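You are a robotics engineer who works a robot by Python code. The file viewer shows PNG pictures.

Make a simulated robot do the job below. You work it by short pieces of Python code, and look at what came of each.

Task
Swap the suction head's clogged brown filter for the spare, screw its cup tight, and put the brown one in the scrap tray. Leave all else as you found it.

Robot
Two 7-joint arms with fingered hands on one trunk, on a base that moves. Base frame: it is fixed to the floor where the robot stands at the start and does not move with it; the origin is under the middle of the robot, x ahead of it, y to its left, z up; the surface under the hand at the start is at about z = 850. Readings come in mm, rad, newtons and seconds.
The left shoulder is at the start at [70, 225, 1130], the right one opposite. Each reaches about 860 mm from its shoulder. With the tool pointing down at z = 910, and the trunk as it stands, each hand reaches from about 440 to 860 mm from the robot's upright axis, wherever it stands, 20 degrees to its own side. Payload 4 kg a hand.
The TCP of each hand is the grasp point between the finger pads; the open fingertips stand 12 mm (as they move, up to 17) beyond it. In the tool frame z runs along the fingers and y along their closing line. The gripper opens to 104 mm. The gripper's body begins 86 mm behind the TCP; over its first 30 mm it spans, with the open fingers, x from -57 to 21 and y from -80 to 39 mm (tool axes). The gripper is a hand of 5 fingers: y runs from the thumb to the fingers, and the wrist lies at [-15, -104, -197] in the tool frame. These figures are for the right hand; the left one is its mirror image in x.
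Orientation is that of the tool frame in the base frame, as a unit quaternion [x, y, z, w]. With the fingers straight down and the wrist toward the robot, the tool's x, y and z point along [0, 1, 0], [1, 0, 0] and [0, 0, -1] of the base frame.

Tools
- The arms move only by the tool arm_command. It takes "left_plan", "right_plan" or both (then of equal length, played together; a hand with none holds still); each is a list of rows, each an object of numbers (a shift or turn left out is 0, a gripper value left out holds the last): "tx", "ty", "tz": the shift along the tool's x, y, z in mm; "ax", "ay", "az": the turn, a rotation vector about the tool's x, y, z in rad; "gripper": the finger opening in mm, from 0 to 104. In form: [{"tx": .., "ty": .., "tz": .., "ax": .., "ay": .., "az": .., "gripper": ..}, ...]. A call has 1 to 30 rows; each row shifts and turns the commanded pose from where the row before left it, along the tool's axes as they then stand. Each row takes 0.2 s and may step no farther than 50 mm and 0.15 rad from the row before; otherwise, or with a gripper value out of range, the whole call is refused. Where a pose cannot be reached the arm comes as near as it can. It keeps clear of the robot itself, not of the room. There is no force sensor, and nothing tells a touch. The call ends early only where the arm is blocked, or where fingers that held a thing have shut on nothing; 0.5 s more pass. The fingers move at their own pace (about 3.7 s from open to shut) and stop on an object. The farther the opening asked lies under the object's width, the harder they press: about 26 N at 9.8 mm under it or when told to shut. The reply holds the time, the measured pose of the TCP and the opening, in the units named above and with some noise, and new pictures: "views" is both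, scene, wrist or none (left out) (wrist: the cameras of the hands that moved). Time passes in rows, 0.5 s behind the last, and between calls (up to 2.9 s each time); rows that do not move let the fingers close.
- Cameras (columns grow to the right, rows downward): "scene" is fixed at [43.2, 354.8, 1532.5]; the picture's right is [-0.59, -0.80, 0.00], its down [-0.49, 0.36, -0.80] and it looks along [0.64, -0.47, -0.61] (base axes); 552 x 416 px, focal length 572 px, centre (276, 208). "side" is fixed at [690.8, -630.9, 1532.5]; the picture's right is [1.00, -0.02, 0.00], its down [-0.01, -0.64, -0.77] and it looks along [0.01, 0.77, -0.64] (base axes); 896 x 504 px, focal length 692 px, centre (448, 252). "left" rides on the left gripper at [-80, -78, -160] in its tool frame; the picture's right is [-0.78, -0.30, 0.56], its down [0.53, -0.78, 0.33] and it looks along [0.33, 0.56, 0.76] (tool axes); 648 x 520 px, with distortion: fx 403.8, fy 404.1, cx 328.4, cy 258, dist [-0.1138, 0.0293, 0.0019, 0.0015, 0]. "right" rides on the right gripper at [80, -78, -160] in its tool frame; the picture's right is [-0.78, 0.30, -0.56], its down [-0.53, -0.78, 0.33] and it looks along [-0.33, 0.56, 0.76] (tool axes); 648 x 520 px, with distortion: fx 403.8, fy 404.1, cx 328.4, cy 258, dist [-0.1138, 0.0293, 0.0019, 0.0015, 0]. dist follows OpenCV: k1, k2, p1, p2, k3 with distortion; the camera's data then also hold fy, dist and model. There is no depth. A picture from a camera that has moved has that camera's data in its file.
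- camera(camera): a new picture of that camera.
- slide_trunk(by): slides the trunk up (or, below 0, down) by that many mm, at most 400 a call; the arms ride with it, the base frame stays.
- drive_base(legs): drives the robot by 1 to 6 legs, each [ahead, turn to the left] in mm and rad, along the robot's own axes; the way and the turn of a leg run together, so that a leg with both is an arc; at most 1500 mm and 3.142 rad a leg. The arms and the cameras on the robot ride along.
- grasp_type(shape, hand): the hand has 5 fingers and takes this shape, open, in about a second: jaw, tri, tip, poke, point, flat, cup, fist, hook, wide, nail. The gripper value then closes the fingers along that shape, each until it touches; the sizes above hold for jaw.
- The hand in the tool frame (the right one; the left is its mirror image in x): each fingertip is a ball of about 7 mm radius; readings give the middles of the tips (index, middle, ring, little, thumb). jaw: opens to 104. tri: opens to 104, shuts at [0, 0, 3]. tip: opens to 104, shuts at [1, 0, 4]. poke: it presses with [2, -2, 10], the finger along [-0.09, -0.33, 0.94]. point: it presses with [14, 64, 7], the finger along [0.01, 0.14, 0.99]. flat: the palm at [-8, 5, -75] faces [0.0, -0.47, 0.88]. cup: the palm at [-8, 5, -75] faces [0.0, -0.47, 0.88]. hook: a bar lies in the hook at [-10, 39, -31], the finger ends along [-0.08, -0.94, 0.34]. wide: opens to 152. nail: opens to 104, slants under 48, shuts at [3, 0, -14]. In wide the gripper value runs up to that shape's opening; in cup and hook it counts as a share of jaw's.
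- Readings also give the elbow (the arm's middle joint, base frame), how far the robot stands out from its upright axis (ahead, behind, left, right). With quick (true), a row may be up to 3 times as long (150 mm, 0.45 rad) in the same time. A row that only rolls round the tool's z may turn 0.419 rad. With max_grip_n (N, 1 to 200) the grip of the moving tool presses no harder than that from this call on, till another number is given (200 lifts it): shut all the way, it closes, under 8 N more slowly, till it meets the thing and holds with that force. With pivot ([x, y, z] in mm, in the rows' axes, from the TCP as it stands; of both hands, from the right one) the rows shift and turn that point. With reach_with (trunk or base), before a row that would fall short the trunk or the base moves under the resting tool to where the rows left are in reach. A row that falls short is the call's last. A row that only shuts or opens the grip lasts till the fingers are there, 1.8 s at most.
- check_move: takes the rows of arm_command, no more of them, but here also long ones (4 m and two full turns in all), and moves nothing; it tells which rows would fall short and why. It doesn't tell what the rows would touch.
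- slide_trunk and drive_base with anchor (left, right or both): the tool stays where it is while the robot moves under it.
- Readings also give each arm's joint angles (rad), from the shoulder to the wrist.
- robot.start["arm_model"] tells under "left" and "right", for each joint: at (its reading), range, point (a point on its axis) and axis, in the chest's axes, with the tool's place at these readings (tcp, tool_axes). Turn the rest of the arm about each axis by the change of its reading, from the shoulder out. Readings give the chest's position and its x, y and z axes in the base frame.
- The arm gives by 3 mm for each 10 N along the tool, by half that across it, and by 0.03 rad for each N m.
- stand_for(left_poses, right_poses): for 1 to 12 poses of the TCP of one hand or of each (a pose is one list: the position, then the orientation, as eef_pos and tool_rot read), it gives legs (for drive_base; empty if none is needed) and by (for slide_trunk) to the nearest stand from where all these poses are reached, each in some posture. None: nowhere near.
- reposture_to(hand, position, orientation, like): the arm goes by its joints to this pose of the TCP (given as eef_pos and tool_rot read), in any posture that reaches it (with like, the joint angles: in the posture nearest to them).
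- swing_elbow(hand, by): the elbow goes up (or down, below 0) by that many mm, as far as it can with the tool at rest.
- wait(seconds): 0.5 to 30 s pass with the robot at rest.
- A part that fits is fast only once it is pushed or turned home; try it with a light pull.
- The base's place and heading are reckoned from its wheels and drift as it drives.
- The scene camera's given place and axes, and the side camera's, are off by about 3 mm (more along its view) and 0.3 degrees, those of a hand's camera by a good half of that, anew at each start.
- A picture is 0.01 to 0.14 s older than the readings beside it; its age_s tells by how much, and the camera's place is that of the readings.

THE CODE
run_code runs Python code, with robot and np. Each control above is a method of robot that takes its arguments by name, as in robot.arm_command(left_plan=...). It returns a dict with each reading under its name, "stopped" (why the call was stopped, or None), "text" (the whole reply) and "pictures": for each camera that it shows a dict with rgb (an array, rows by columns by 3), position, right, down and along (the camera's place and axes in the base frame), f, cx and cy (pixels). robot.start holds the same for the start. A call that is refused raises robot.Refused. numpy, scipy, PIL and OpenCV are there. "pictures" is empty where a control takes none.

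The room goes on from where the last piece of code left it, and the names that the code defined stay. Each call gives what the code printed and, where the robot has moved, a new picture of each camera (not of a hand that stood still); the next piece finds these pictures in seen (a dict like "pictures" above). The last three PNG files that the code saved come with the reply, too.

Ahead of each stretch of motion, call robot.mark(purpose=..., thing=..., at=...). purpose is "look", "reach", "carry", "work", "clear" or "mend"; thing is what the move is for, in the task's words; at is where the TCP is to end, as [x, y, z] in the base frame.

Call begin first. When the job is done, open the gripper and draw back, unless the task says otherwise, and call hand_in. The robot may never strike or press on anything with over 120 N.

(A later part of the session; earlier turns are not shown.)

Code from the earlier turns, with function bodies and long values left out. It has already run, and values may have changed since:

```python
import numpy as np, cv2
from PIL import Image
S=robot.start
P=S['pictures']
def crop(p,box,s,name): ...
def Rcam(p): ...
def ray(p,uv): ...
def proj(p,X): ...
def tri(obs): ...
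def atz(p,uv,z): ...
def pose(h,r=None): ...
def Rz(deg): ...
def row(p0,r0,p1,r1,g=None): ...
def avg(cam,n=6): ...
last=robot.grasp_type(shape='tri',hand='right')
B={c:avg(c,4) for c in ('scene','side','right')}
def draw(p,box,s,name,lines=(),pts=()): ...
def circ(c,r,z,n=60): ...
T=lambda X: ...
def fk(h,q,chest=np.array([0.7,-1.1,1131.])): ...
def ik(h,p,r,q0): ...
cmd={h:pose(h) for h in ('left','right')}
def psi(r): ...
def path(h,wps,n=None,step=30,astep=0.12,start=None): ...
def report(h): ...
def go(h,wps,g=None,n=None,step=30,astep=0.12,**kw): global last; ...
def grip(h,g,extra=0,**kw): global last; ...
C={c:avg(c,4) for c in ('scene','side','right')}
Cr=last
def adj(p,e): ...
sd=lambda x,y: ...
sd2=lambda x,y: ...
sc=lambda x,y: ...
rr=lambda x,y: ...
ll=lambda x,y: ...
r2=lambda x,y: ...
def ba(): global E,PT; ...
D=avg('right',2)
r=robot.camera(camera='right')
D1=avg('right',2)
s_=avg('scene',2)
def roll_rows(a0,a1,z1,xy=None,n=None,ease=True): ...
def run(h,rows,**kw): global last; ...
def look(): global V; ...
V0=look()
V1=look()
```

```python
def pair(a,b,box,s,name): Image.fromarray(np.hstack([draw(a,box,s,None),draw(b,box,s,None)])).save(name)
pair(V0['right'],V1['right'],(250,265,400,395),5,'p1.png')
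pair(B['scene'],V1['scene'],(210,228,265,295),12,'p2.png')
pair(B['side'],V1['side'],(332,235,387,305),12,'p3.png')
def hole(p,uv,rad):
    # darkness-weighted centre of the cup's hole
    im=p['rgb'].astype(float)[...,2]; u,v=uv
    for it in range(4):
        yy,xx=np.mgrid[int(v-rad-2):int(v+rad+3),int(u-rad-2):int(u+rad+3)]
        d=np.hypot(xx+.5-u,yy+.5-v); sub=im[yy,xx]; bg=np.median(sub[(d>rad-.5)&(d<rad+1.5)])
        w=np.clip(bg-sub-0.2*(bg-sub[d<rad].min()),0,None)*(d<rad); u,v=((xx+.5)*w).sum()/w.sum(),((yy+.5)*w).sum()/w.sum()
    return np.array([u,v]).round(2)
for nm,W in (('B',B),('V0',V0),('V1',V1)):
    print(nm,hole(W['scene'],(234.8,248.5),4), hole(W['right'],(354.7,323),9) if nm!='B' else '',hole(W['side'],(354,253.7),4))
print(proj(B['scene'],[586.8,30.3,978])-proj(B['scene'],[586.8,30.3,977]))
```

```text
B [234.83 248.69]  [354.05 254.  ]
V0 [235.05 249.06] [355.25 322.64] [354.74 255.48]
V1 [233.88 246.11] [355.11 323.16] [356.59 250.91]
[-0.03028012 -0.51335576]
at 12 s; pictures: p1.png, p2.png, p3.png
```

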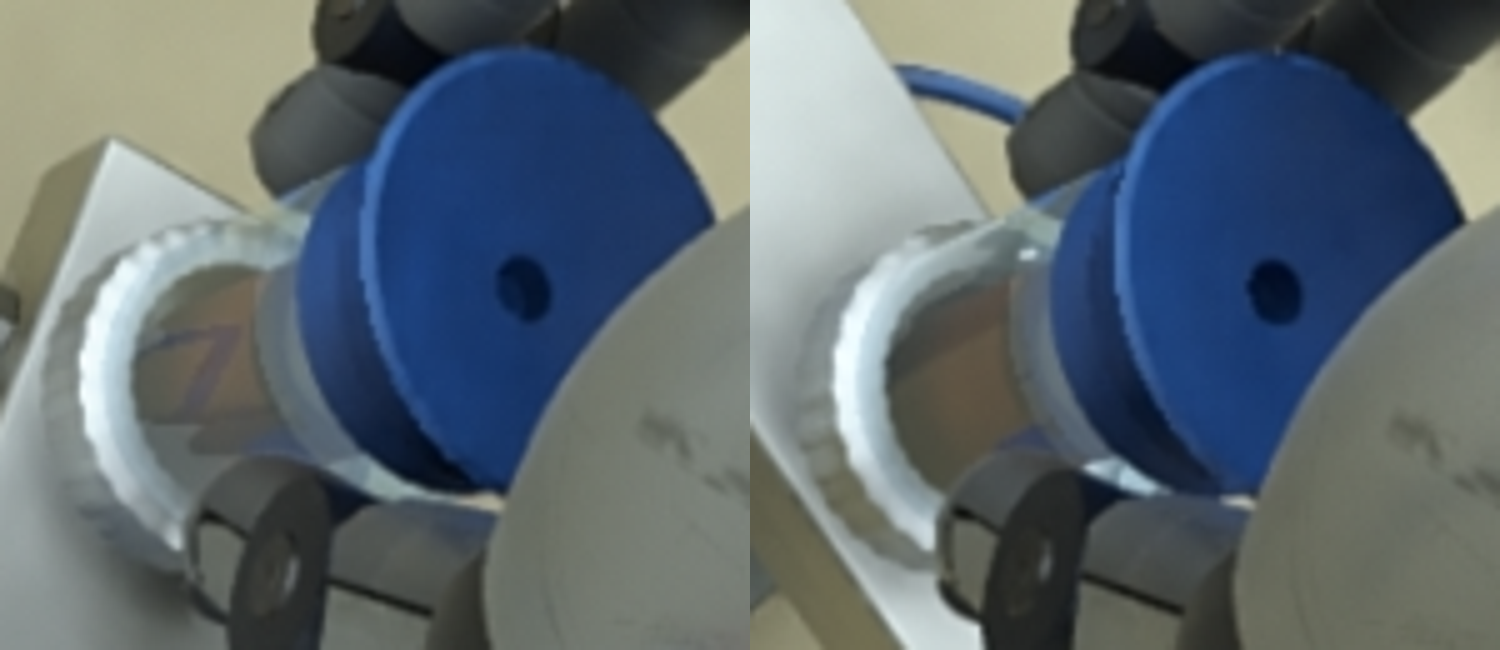

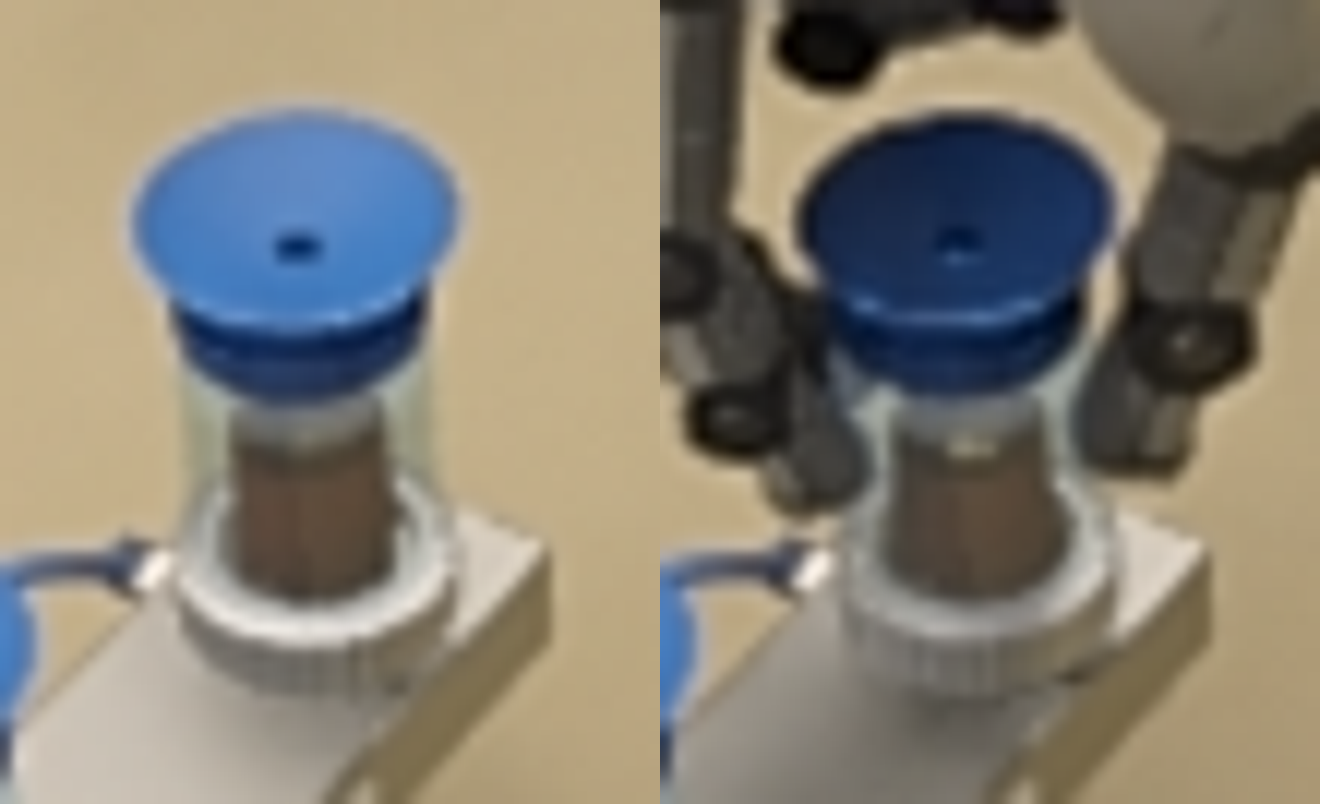

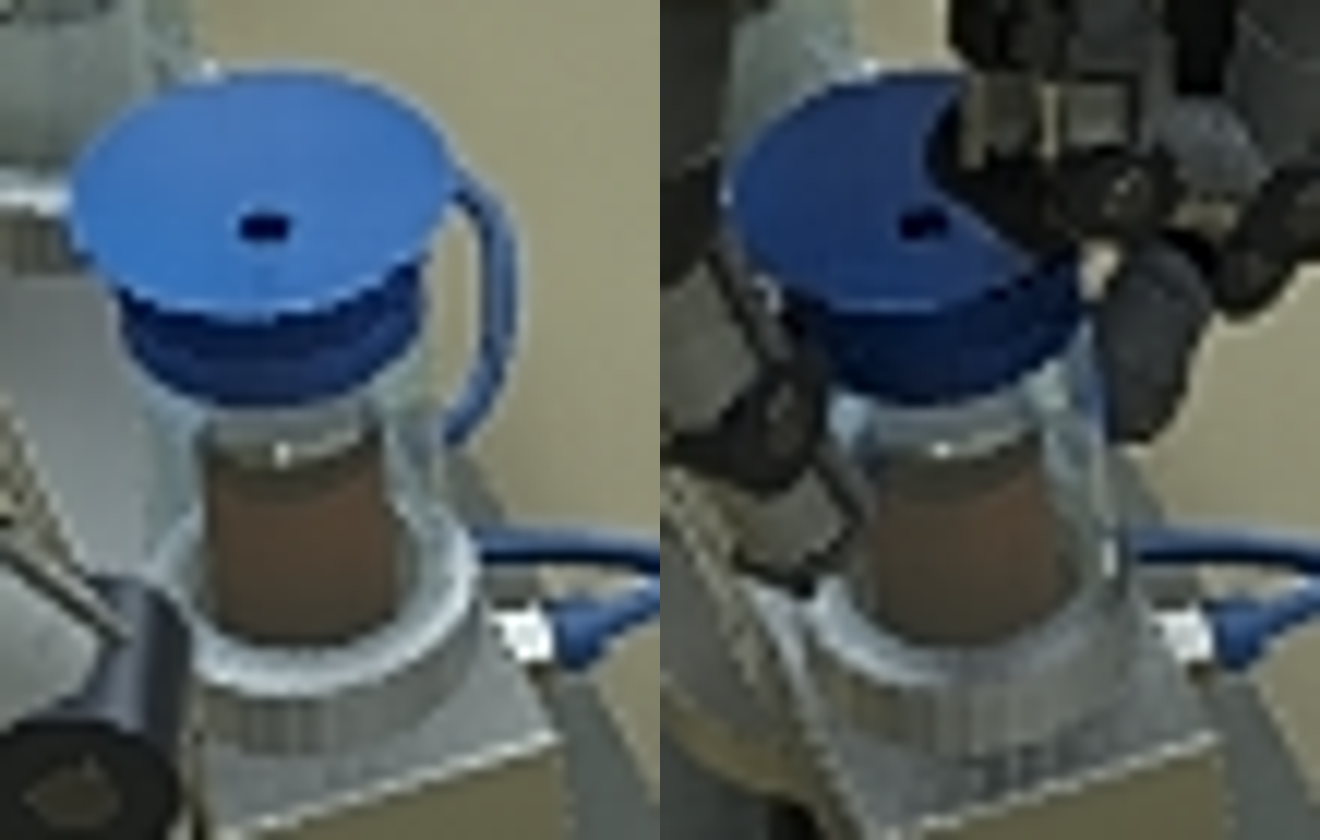

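```python
def back_rows(a0,a1,n=6):
    cmd['right']=(cmd['right'][0],Rz(a1)); w=np.array([.7]+[1.]*(n-2)+[.7]); w=w/w.sum()
    return [dict(az=float(-np.radians(a1-a0)*k)) for k in w]
def dz_row(z,g=None):
    p,r=cmd['right']; d=dict(tz=float(p[2]-z)); cmd['right']=(np.r_[p[:2],z],r)
    if g is not None: d['gripper']=float(g)
    return [d]
def meas(W):
    p=W['right']; print('  cup hole',hole(p,(355,323),9),'other',hole(p,(242,154),9),'bolts',hole(p,(116,267),4.5),hole(p,(208,403),4.5))
meas(V1)
run('right',[dict(gripper=38.)]+back_rows(50,-70)+dz_row(956.5))
run('right',[dict(gripper=0.)]+roll_rows(-70,50,959.5))
V2=look(); meas(V2)
pair(V1['right'],V2['right'],(250,265,400,395),5,'p1.png')
pair(B['side'],V2['side'],(332,235,387,305),12,'p3.png')
```

```text
cup hole [355.11 323.16] other [242.43 153.84] bolts [117.05 266.76] [209.12 403.17]
right t 14.6 pos [588.3  30.2 956.8] psi -70.2 err [ 1.2 -0.1  0.3] [ 0.    0.   -0.19] w 37.1 stopped None
  tips [[8.7, 26.8, 4.1], [-7.8, 25.3, 3.7], [0.0, -26.6, 2.3], [-25.0, -6.6, -55.7]] q [1.703, -0.171, -1.719, 0.981, -1.843, 1.95, -0.859]
  fk [587.3  29.5 957.1] -70.1
right t 19.3 pos [585.5  32.9 957.1] psi 50.2 err [-1.6  2.6 -2.4] [-0.11  0.04  0.23] w 19.5 stopped None
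  tips [[8.4, 16.7, 4.7], [-7.3, 17.8, 4.1], [-2.4, -21.0, 3.6], [-25.2, -5.0, -65.5]] q [1.665, 0.386, -1.625, 1.527, -1.679, 0.937, -2.815]
  fk [586.5  32.8 958.6] 50.2
  cup hole [353.25 324.22] other [240.3  156.33] bolts [116.45 267.5 ] [208.14 403.17]
at 19 s; pictures: scene, side, p1.png, p3.png
```

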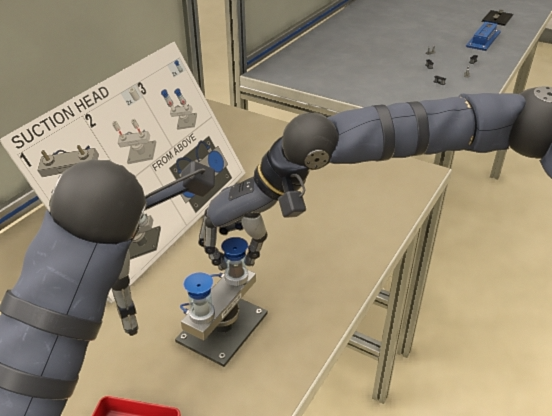

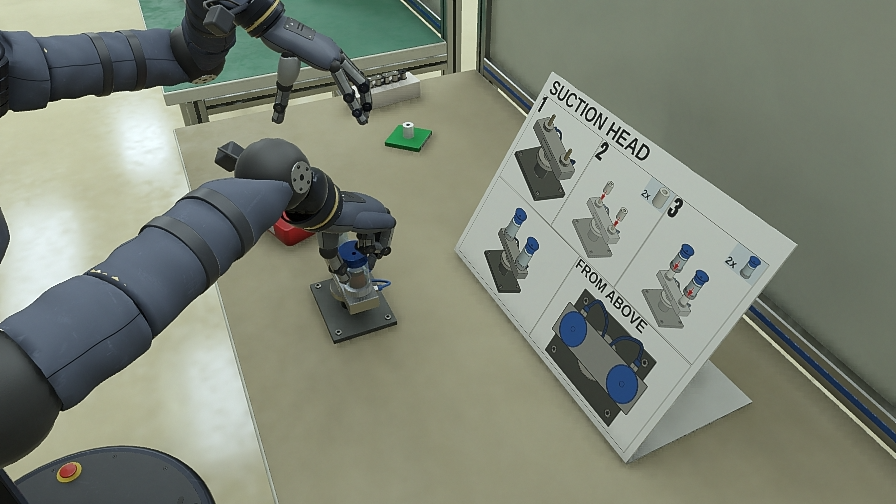

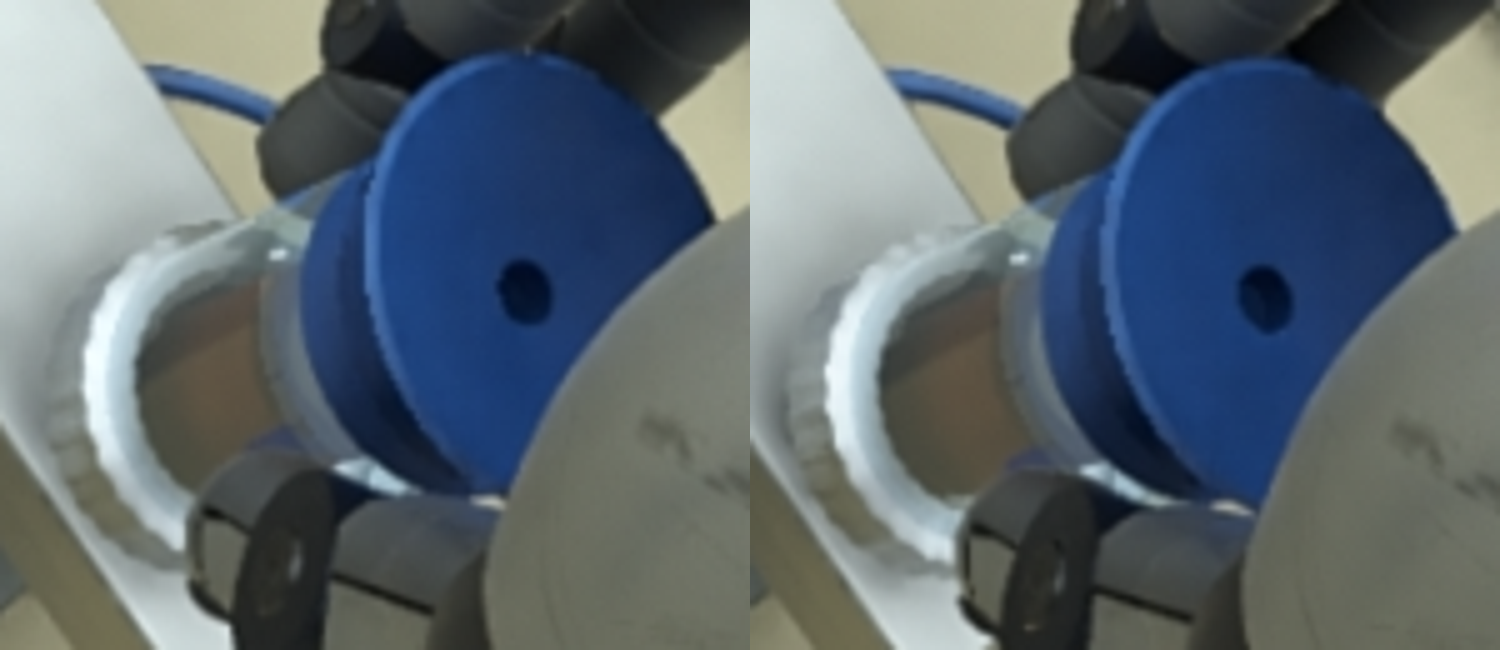

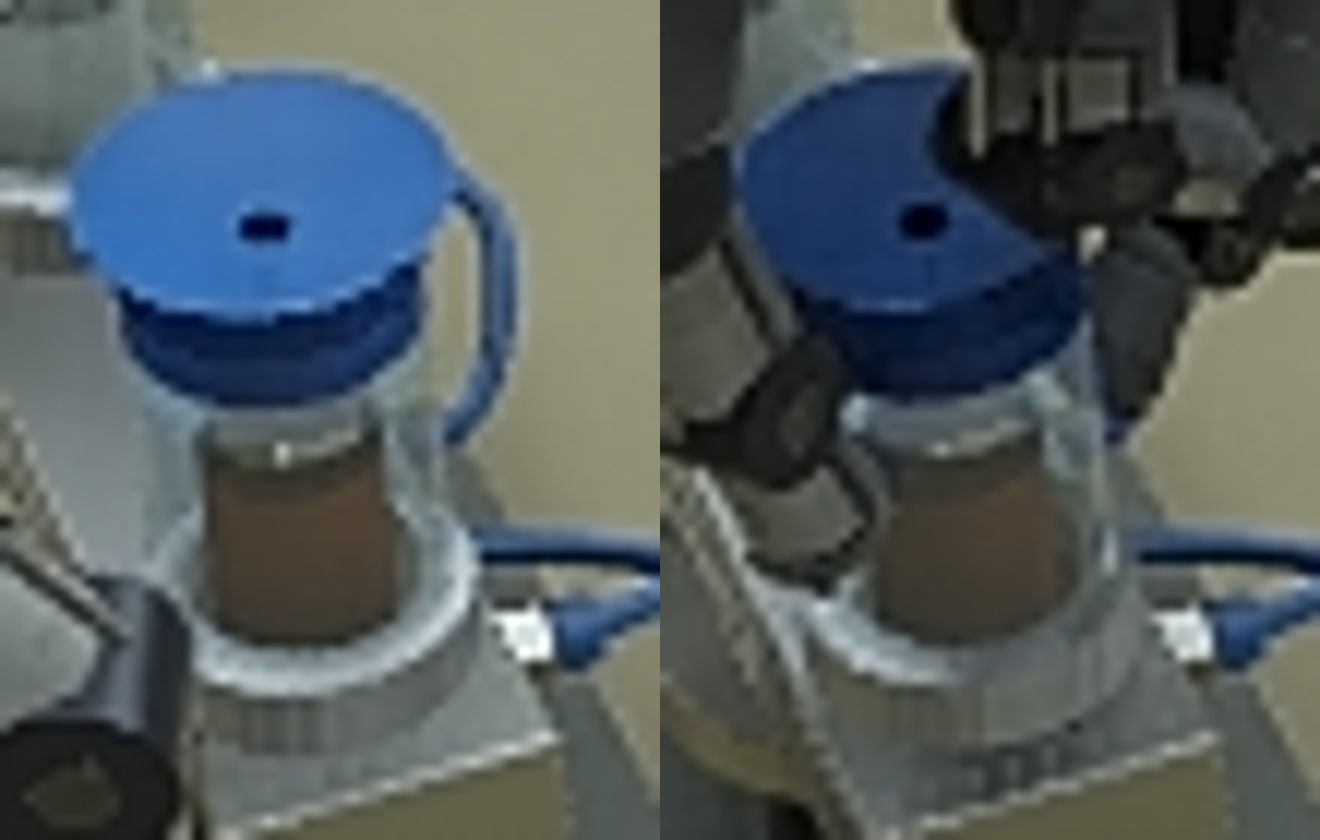

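```python
run('right',[dict(gripper=38.)]+back_rows(50,-70)+dz_row(956.5))
run('right',[dict(gripper=12.)]+roll_rows(-70,50,959.5))
V3=look(); meas(V3)
pair(V2['right'],V3['right'],(250,265,400,395),5,'p1.png')
pair(B['side'],V3['side'],(332,235,387,305),12,'p3.png')
```

```text
right t 22.1 pos [588.2  30.1 957.3] psi -70.2 err [ 1.1 -0.2  0.8] [ 0.05  0.36 -0.19] w 39.9 stopped None
  tips [[9.4, 25.7, 3.7], [-8.8, 26.1, 3.5], [-0.3, -27.2, 3.7], [-24.4, -6.9, -55.6]] q [1.695, -0.175, -1.696, 0.97, -1.864, 1.967, -0.869]
  fk [587.5  30.2 958.4] -70.3
right t 26.7 pos [587.3  31.  959.2] psi 50.5 err [ 0.2  0.7 -0.3] [-0.29 -0.14  0.48] w 20.0 stopped None
  tips [[8.9, 18.2, 3.9], [-7.9, 18.1, 3.5], [1.3, -22.1, 3.4], [-24.6, -5.4, -65.5]] q [1.649, 0.387, -1.602, 1.524, -1.693, 0.953, -2.824]
  fk [587.   31.4 958.4] 50.3
  cup hole [350.25 321.94] other [236.56 153.2 ] bolts [113.08 265.36] [204.61 401.53]
at 27 s; pictures: scene, side, p1.png, p3.png
```

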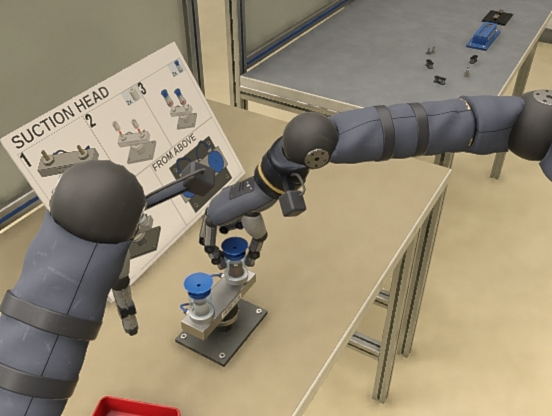

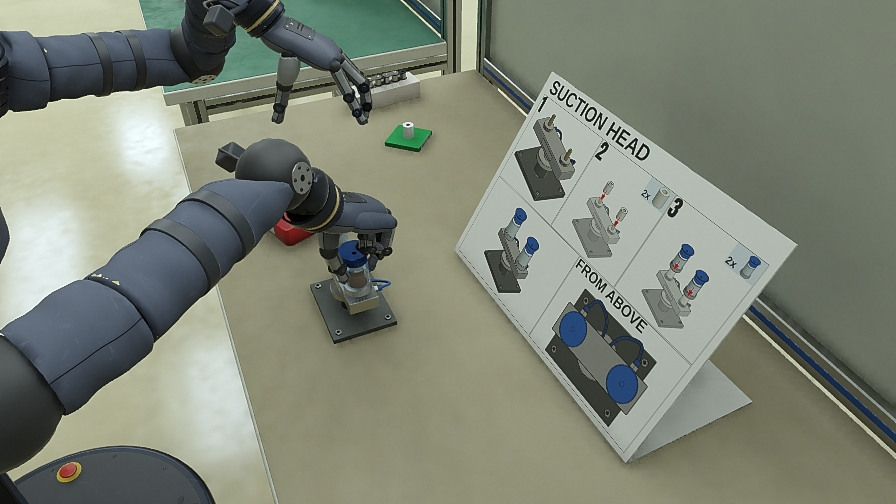

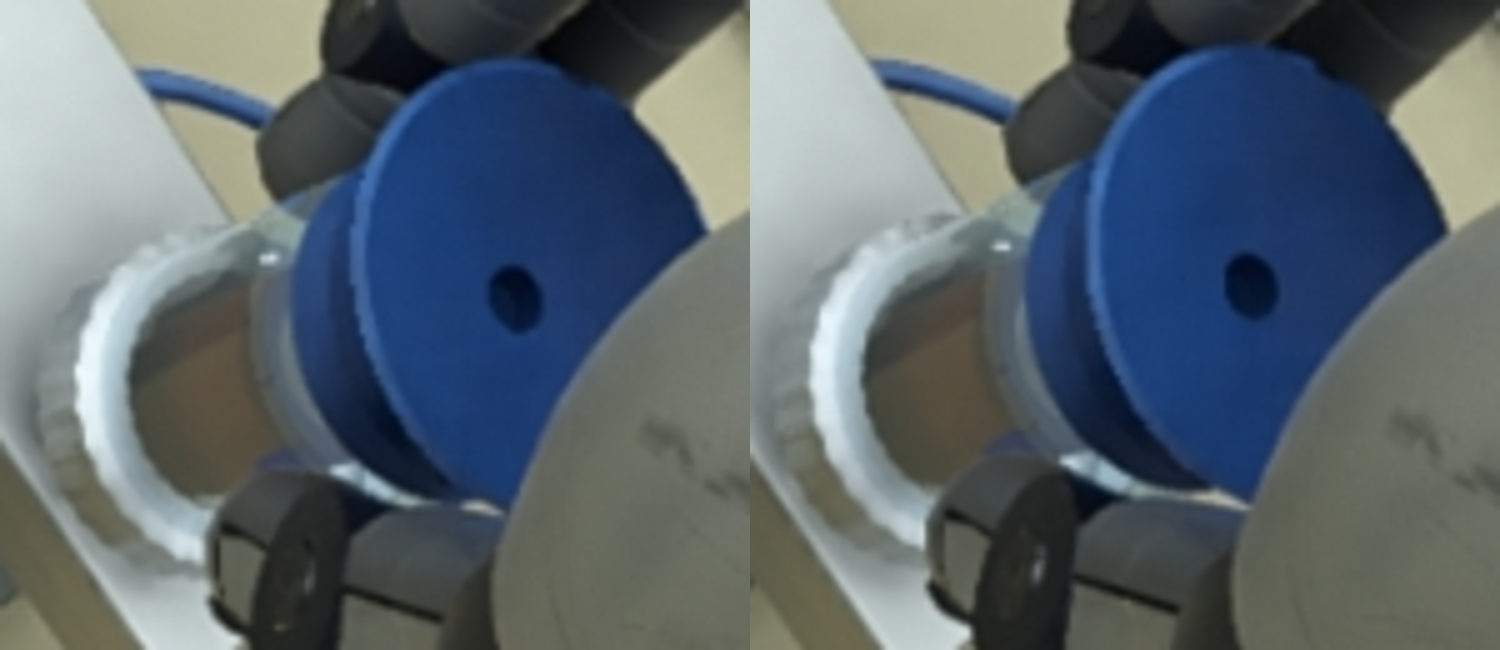

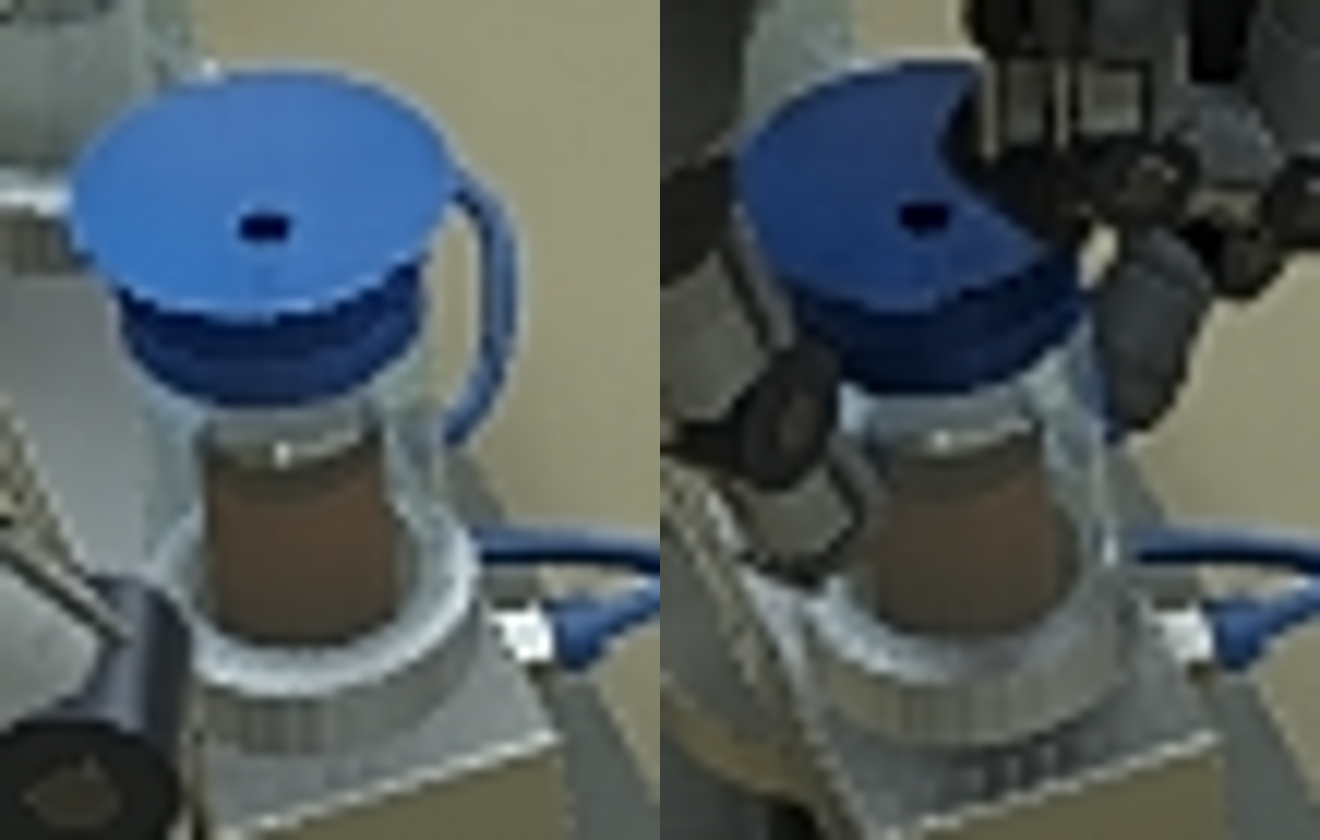

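```python
def cupz(W):
    # lower edge of the blue bellows in the two fixed cameras, in px
    out=[]
    for c,cols,r0,r1 in (('side',slice(352,358),263,272),('scene',slice(232,238),257,266)):
        im=W[c]['rgb'].astype(float)[r0:r1,cols].mean(1); g=im[:,0]
        lo,hi=g[:2].mean(),g[-3:-1].mean(); f=np.clip((g-lo)/(hi-lo),0,1); f[-2:]=1; out.append(r0+(1-f).sum())
    return np.round(out,2)
for W in (B,V1,V2,V3): print(cupz(W))
run('right',[dict(gripper=38.)]+back_rows(50,-70)+dz_row(956.5))
run('right',[dict(gripper=12.)]+roll_rows(-70,50,959.5))
V4=look(); meas(V4); print(cupz(V4))
pair(V3['right'],V4['right'],(250,265,400,395),5,'p1.png')
pair(B['side'],V4['side'],(332,235,387,305),12,'p3.png')
```

```text
[268.36 261.14]
[268.69 260.93]
[268.22 260.58]
[267.99 260.49]
right t 29.6 pos [586.   29.8 957.3] psi -70.2 err [-1.1 -0.5  0.8] [-0.13  0.09 -0.19] w 36.9 stopped None
  tips [[9.4, 25.8, 4.1], [-7.6, 25.6, 4.1], [1.3, -27.4, 3.1], [-25.7, -7.1, -56.1]] q [1.682, -0.175, -1.674, 0.972, -1.89, 1.981, -0.873]
  fk [587.6  31.9 957. ] -70.1
right t 34.0 pos [585.7  29.9 957.5] psi 50.1 err [-1.4 -0.4 -2. ] [-0.19 -0.18  0.12] w 21.4 stopped None
  tips [[9.1, 17.6, 3.0], [-7.4, 18.2, 4.0], [1.1, -19.2, 2.7], [-25.1, -3.6, -66.4]] q [1.639, 0.389, -1.59, 1.527, -1.705, 0.962, -2.817]
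  fk [586.4  30.2 957.5] 50.0
  cup hole [353.11 320.45] other [238.03 152.84] bolts [114.15 265.36] [206.18 401.21]
[267.87 260.75]
at 34 s; pictures: scene, side, p1.png, p3.png
```

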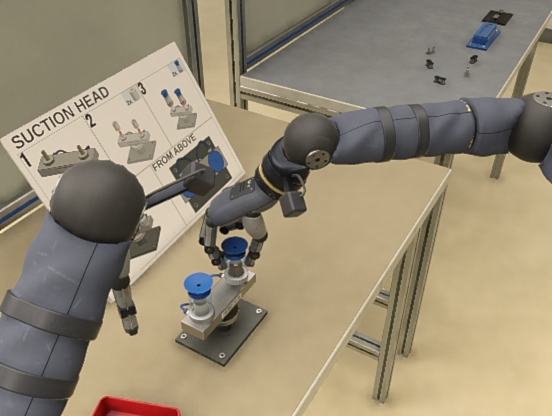

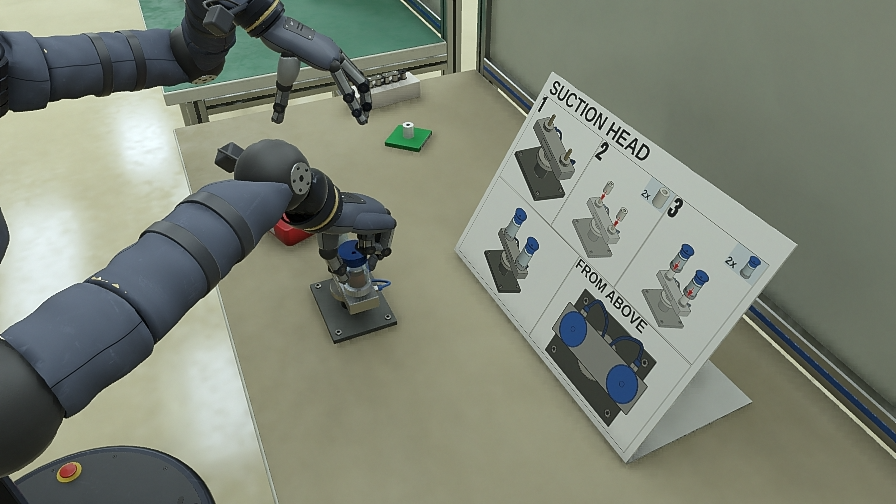

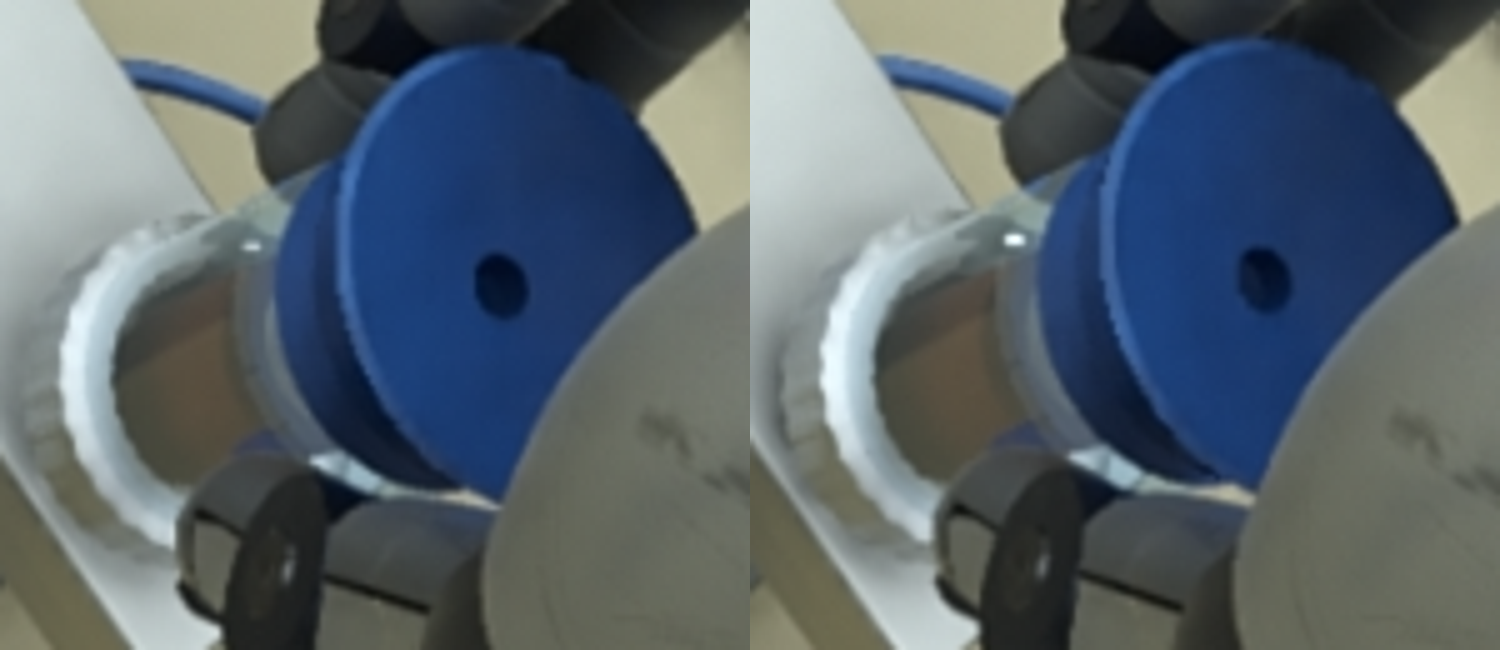

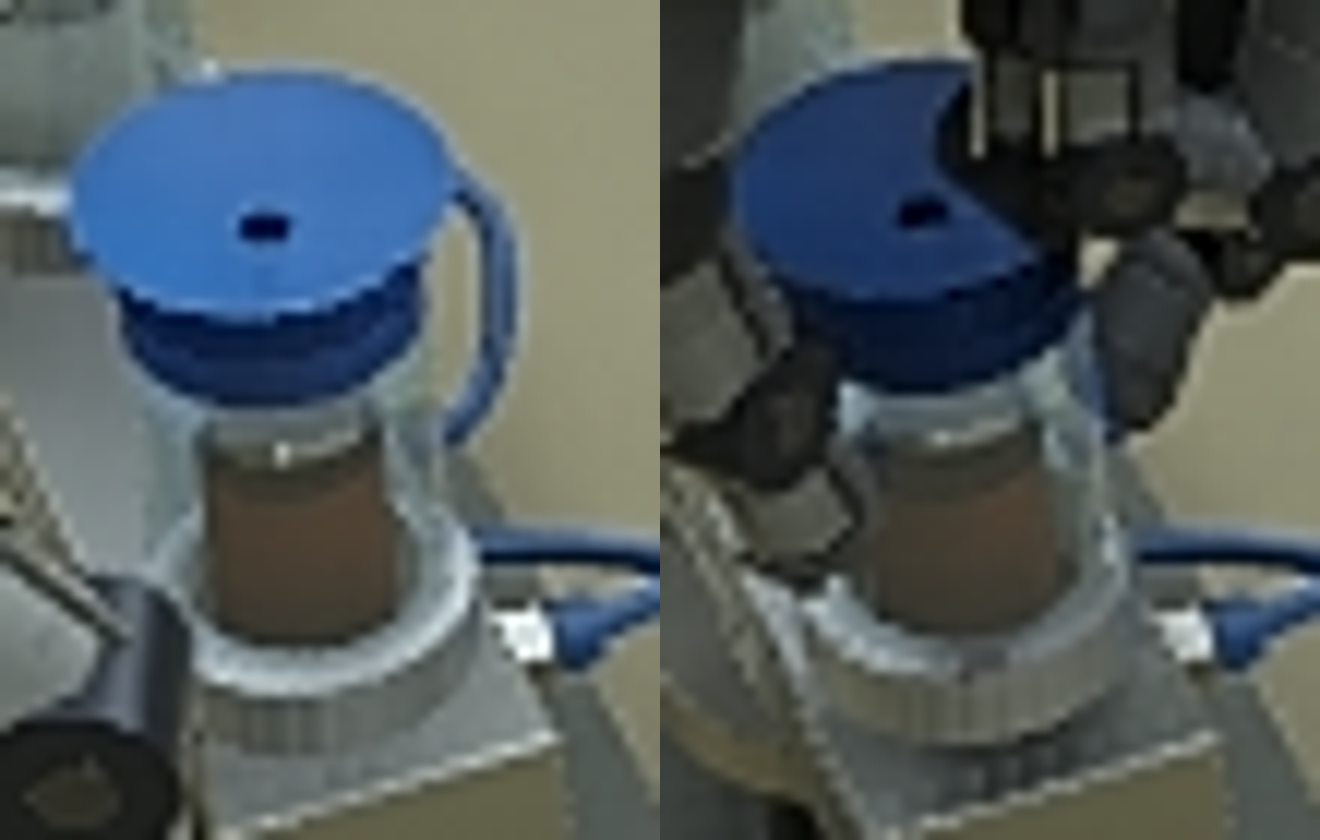

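```python
run('right',[dict(gripper=38.)]+back_rows(50,-70)+dz_row(957))
run('right',[dict(gripper=12.)]+roll_rows(-70,50,960))
V5=look(); meas(V5); print(cupz(V5))
pair(V4['right'],V5['right'],(250,265,400,395),5,'p1.png')
pair(B['side'],V5['side'],(332,235,387,305),12,'p3.png')
```

```text
right t 37.0 pos [586.1  30.4 958.6] psi -70.0 err [-1.   0.1  1.6] [0.   0.   0.04] w 37.2 stopped None
  tips [[9.0, 25.4, 3.7], [-7.5, 26.3, 3.5], [-0.3, -27.2, 3.2], [-24.8, -6.8, -55.1]] q [1.689, -0.171, -1.688, 0.977, -1.874, 1.97, -0.871]
  fk [586.9  30.2 956.8] -70.0
right t 41.4 pos [586.9  30.5 957.8] psi 49.9 err [-0.2  0.2 -2.2] [-0.19 -0.18 -0.13] w 22.9 stopped None
  tips [[9.5, 17.2, 4.0], [-7.7, 18.7, 2.5], [0.1, -20.5, 3.1], [-25.4, -3.8, -65.4]] q [1.644, 0.389, -1.6, 1.531, -1.705, 0.953, -2.808]
  fk [585.4  32.4 958.4] 49.9
  cup hole [354.56 320.6 ] other [238.7  153.18] bolts [114.66 265.83] [207.2 401.5]
[267.47 260.06]
at 41 s; pictures: scene, side, p1.png, p3.png
```

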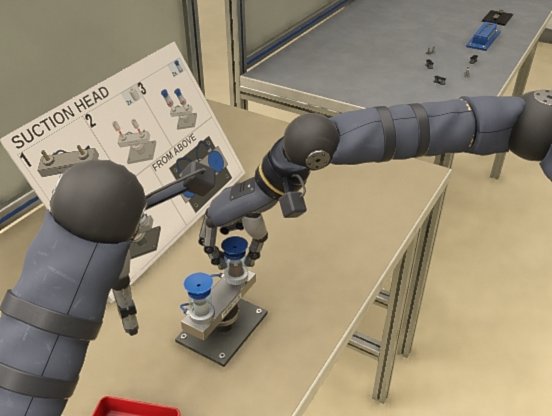

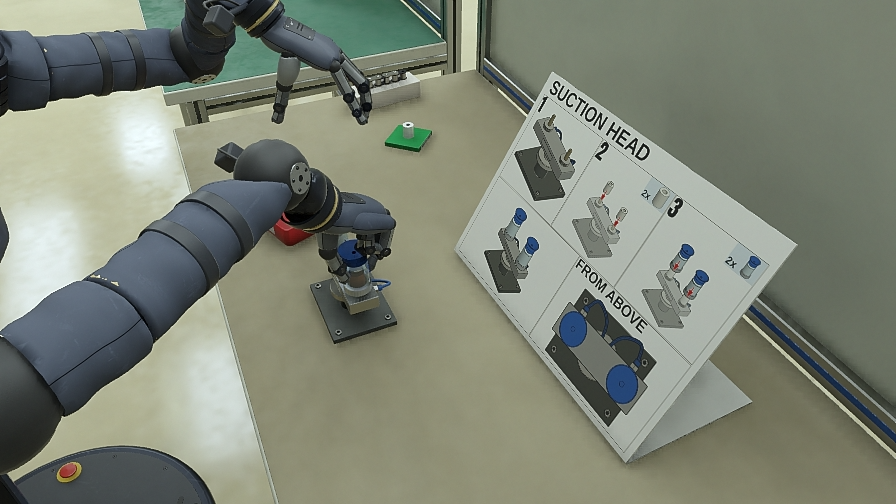

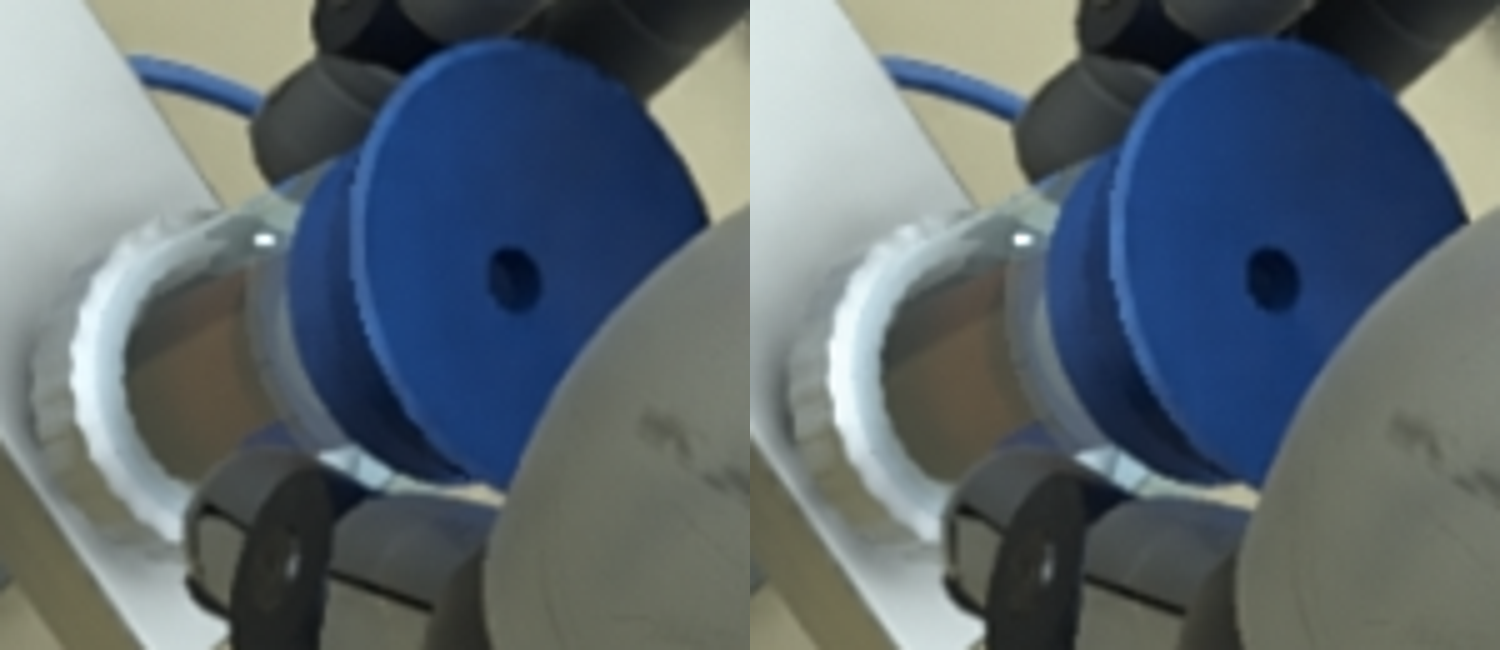

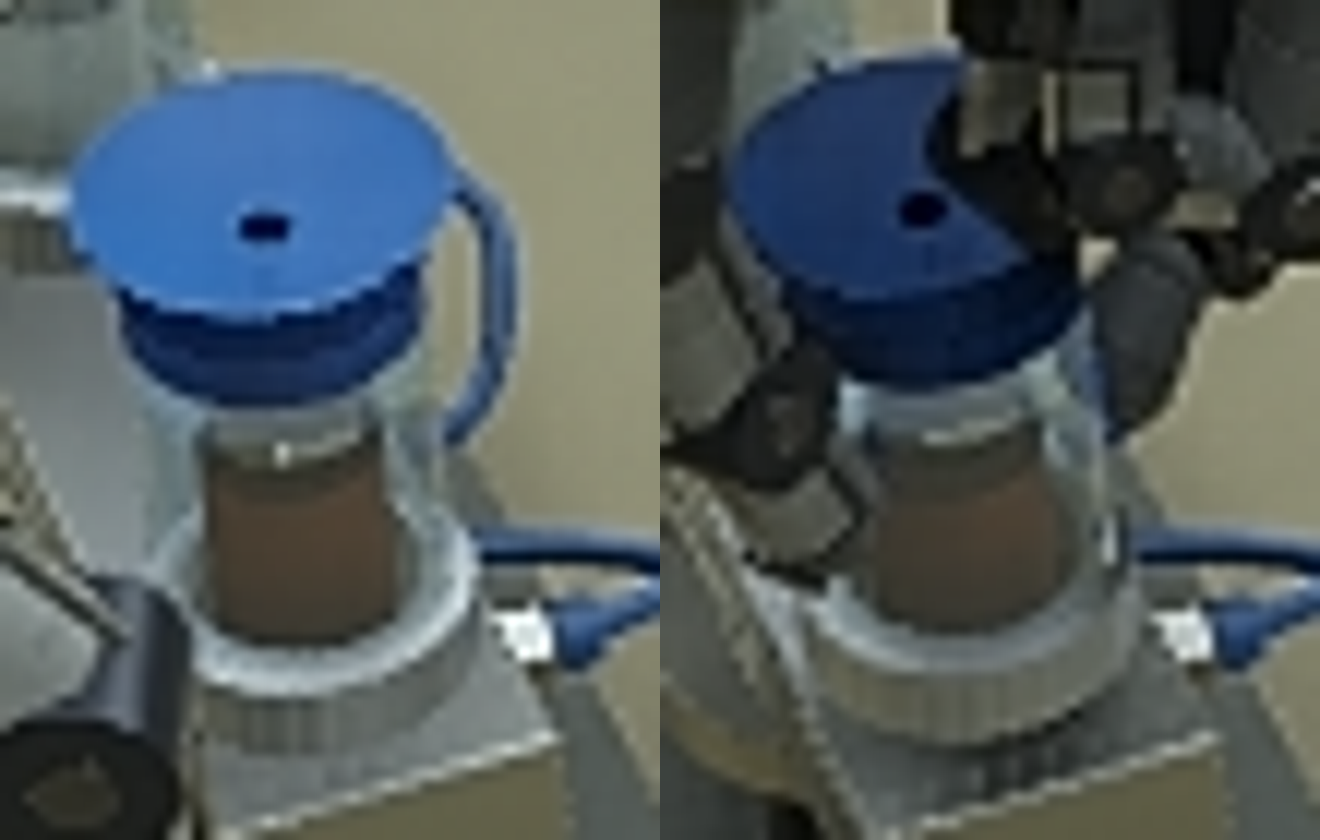

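```python
run('right',[dict(gripper=38.)]+back_rows(50,-70)+dz_row(958))
run('right',[dict(gripper=12.)]+roll_rows(-70,50,961))
V6=look(); meas(V6); print(cupz(V6))
pair(V5['right'],V6['right'],(250,265,400,395),5,'p1.png')
pair(B['side'],V6['side'],(332,235,387,305),12,'p3.png')
```

```text
right t 44.8 pos [588.5  30.3 958.4] psi -70.0 err [1.4 0.  0.4] [ 0.04 -0.23  0.04] w 38.8 stopped None
  tips [[9.3, 26.1, 4.3], [-8.5, 26.5, 3.8], [0.4, -27.2, 2.6], [-24.7, -6.8, -55.5]] q [1.672, -0.169, -1.662, 0.977, -1.909, 1.981, -0.874]
  fk [586.9  31.5 958.1] -70.0
right t 49.3 pos [586.5  30.4 958.7] psi 50.1 err [-0.6  0.1 -2.3] [-0.32  0.12  0.12] w 22.9 stopped None
  tips [[10.3, 18.2, 2.9], [-7.9, 19.5, 3.8], [0.3, -20.4, 2.9], [-25.6, -3.3, -65.9]] q [1.637, 0.386, -1.587, 1.524, -1.702, 0.969, -2.82]
  fk [585.2  31.5 957.8] 50.1
  cup hole [354.11 320.67] other [238.74 154.28] bolts [115.84 265.72] [207.4  400.92]
[267.27 259.75]
at 49 s; pictures: scene, side, p1.png, p3.png
```

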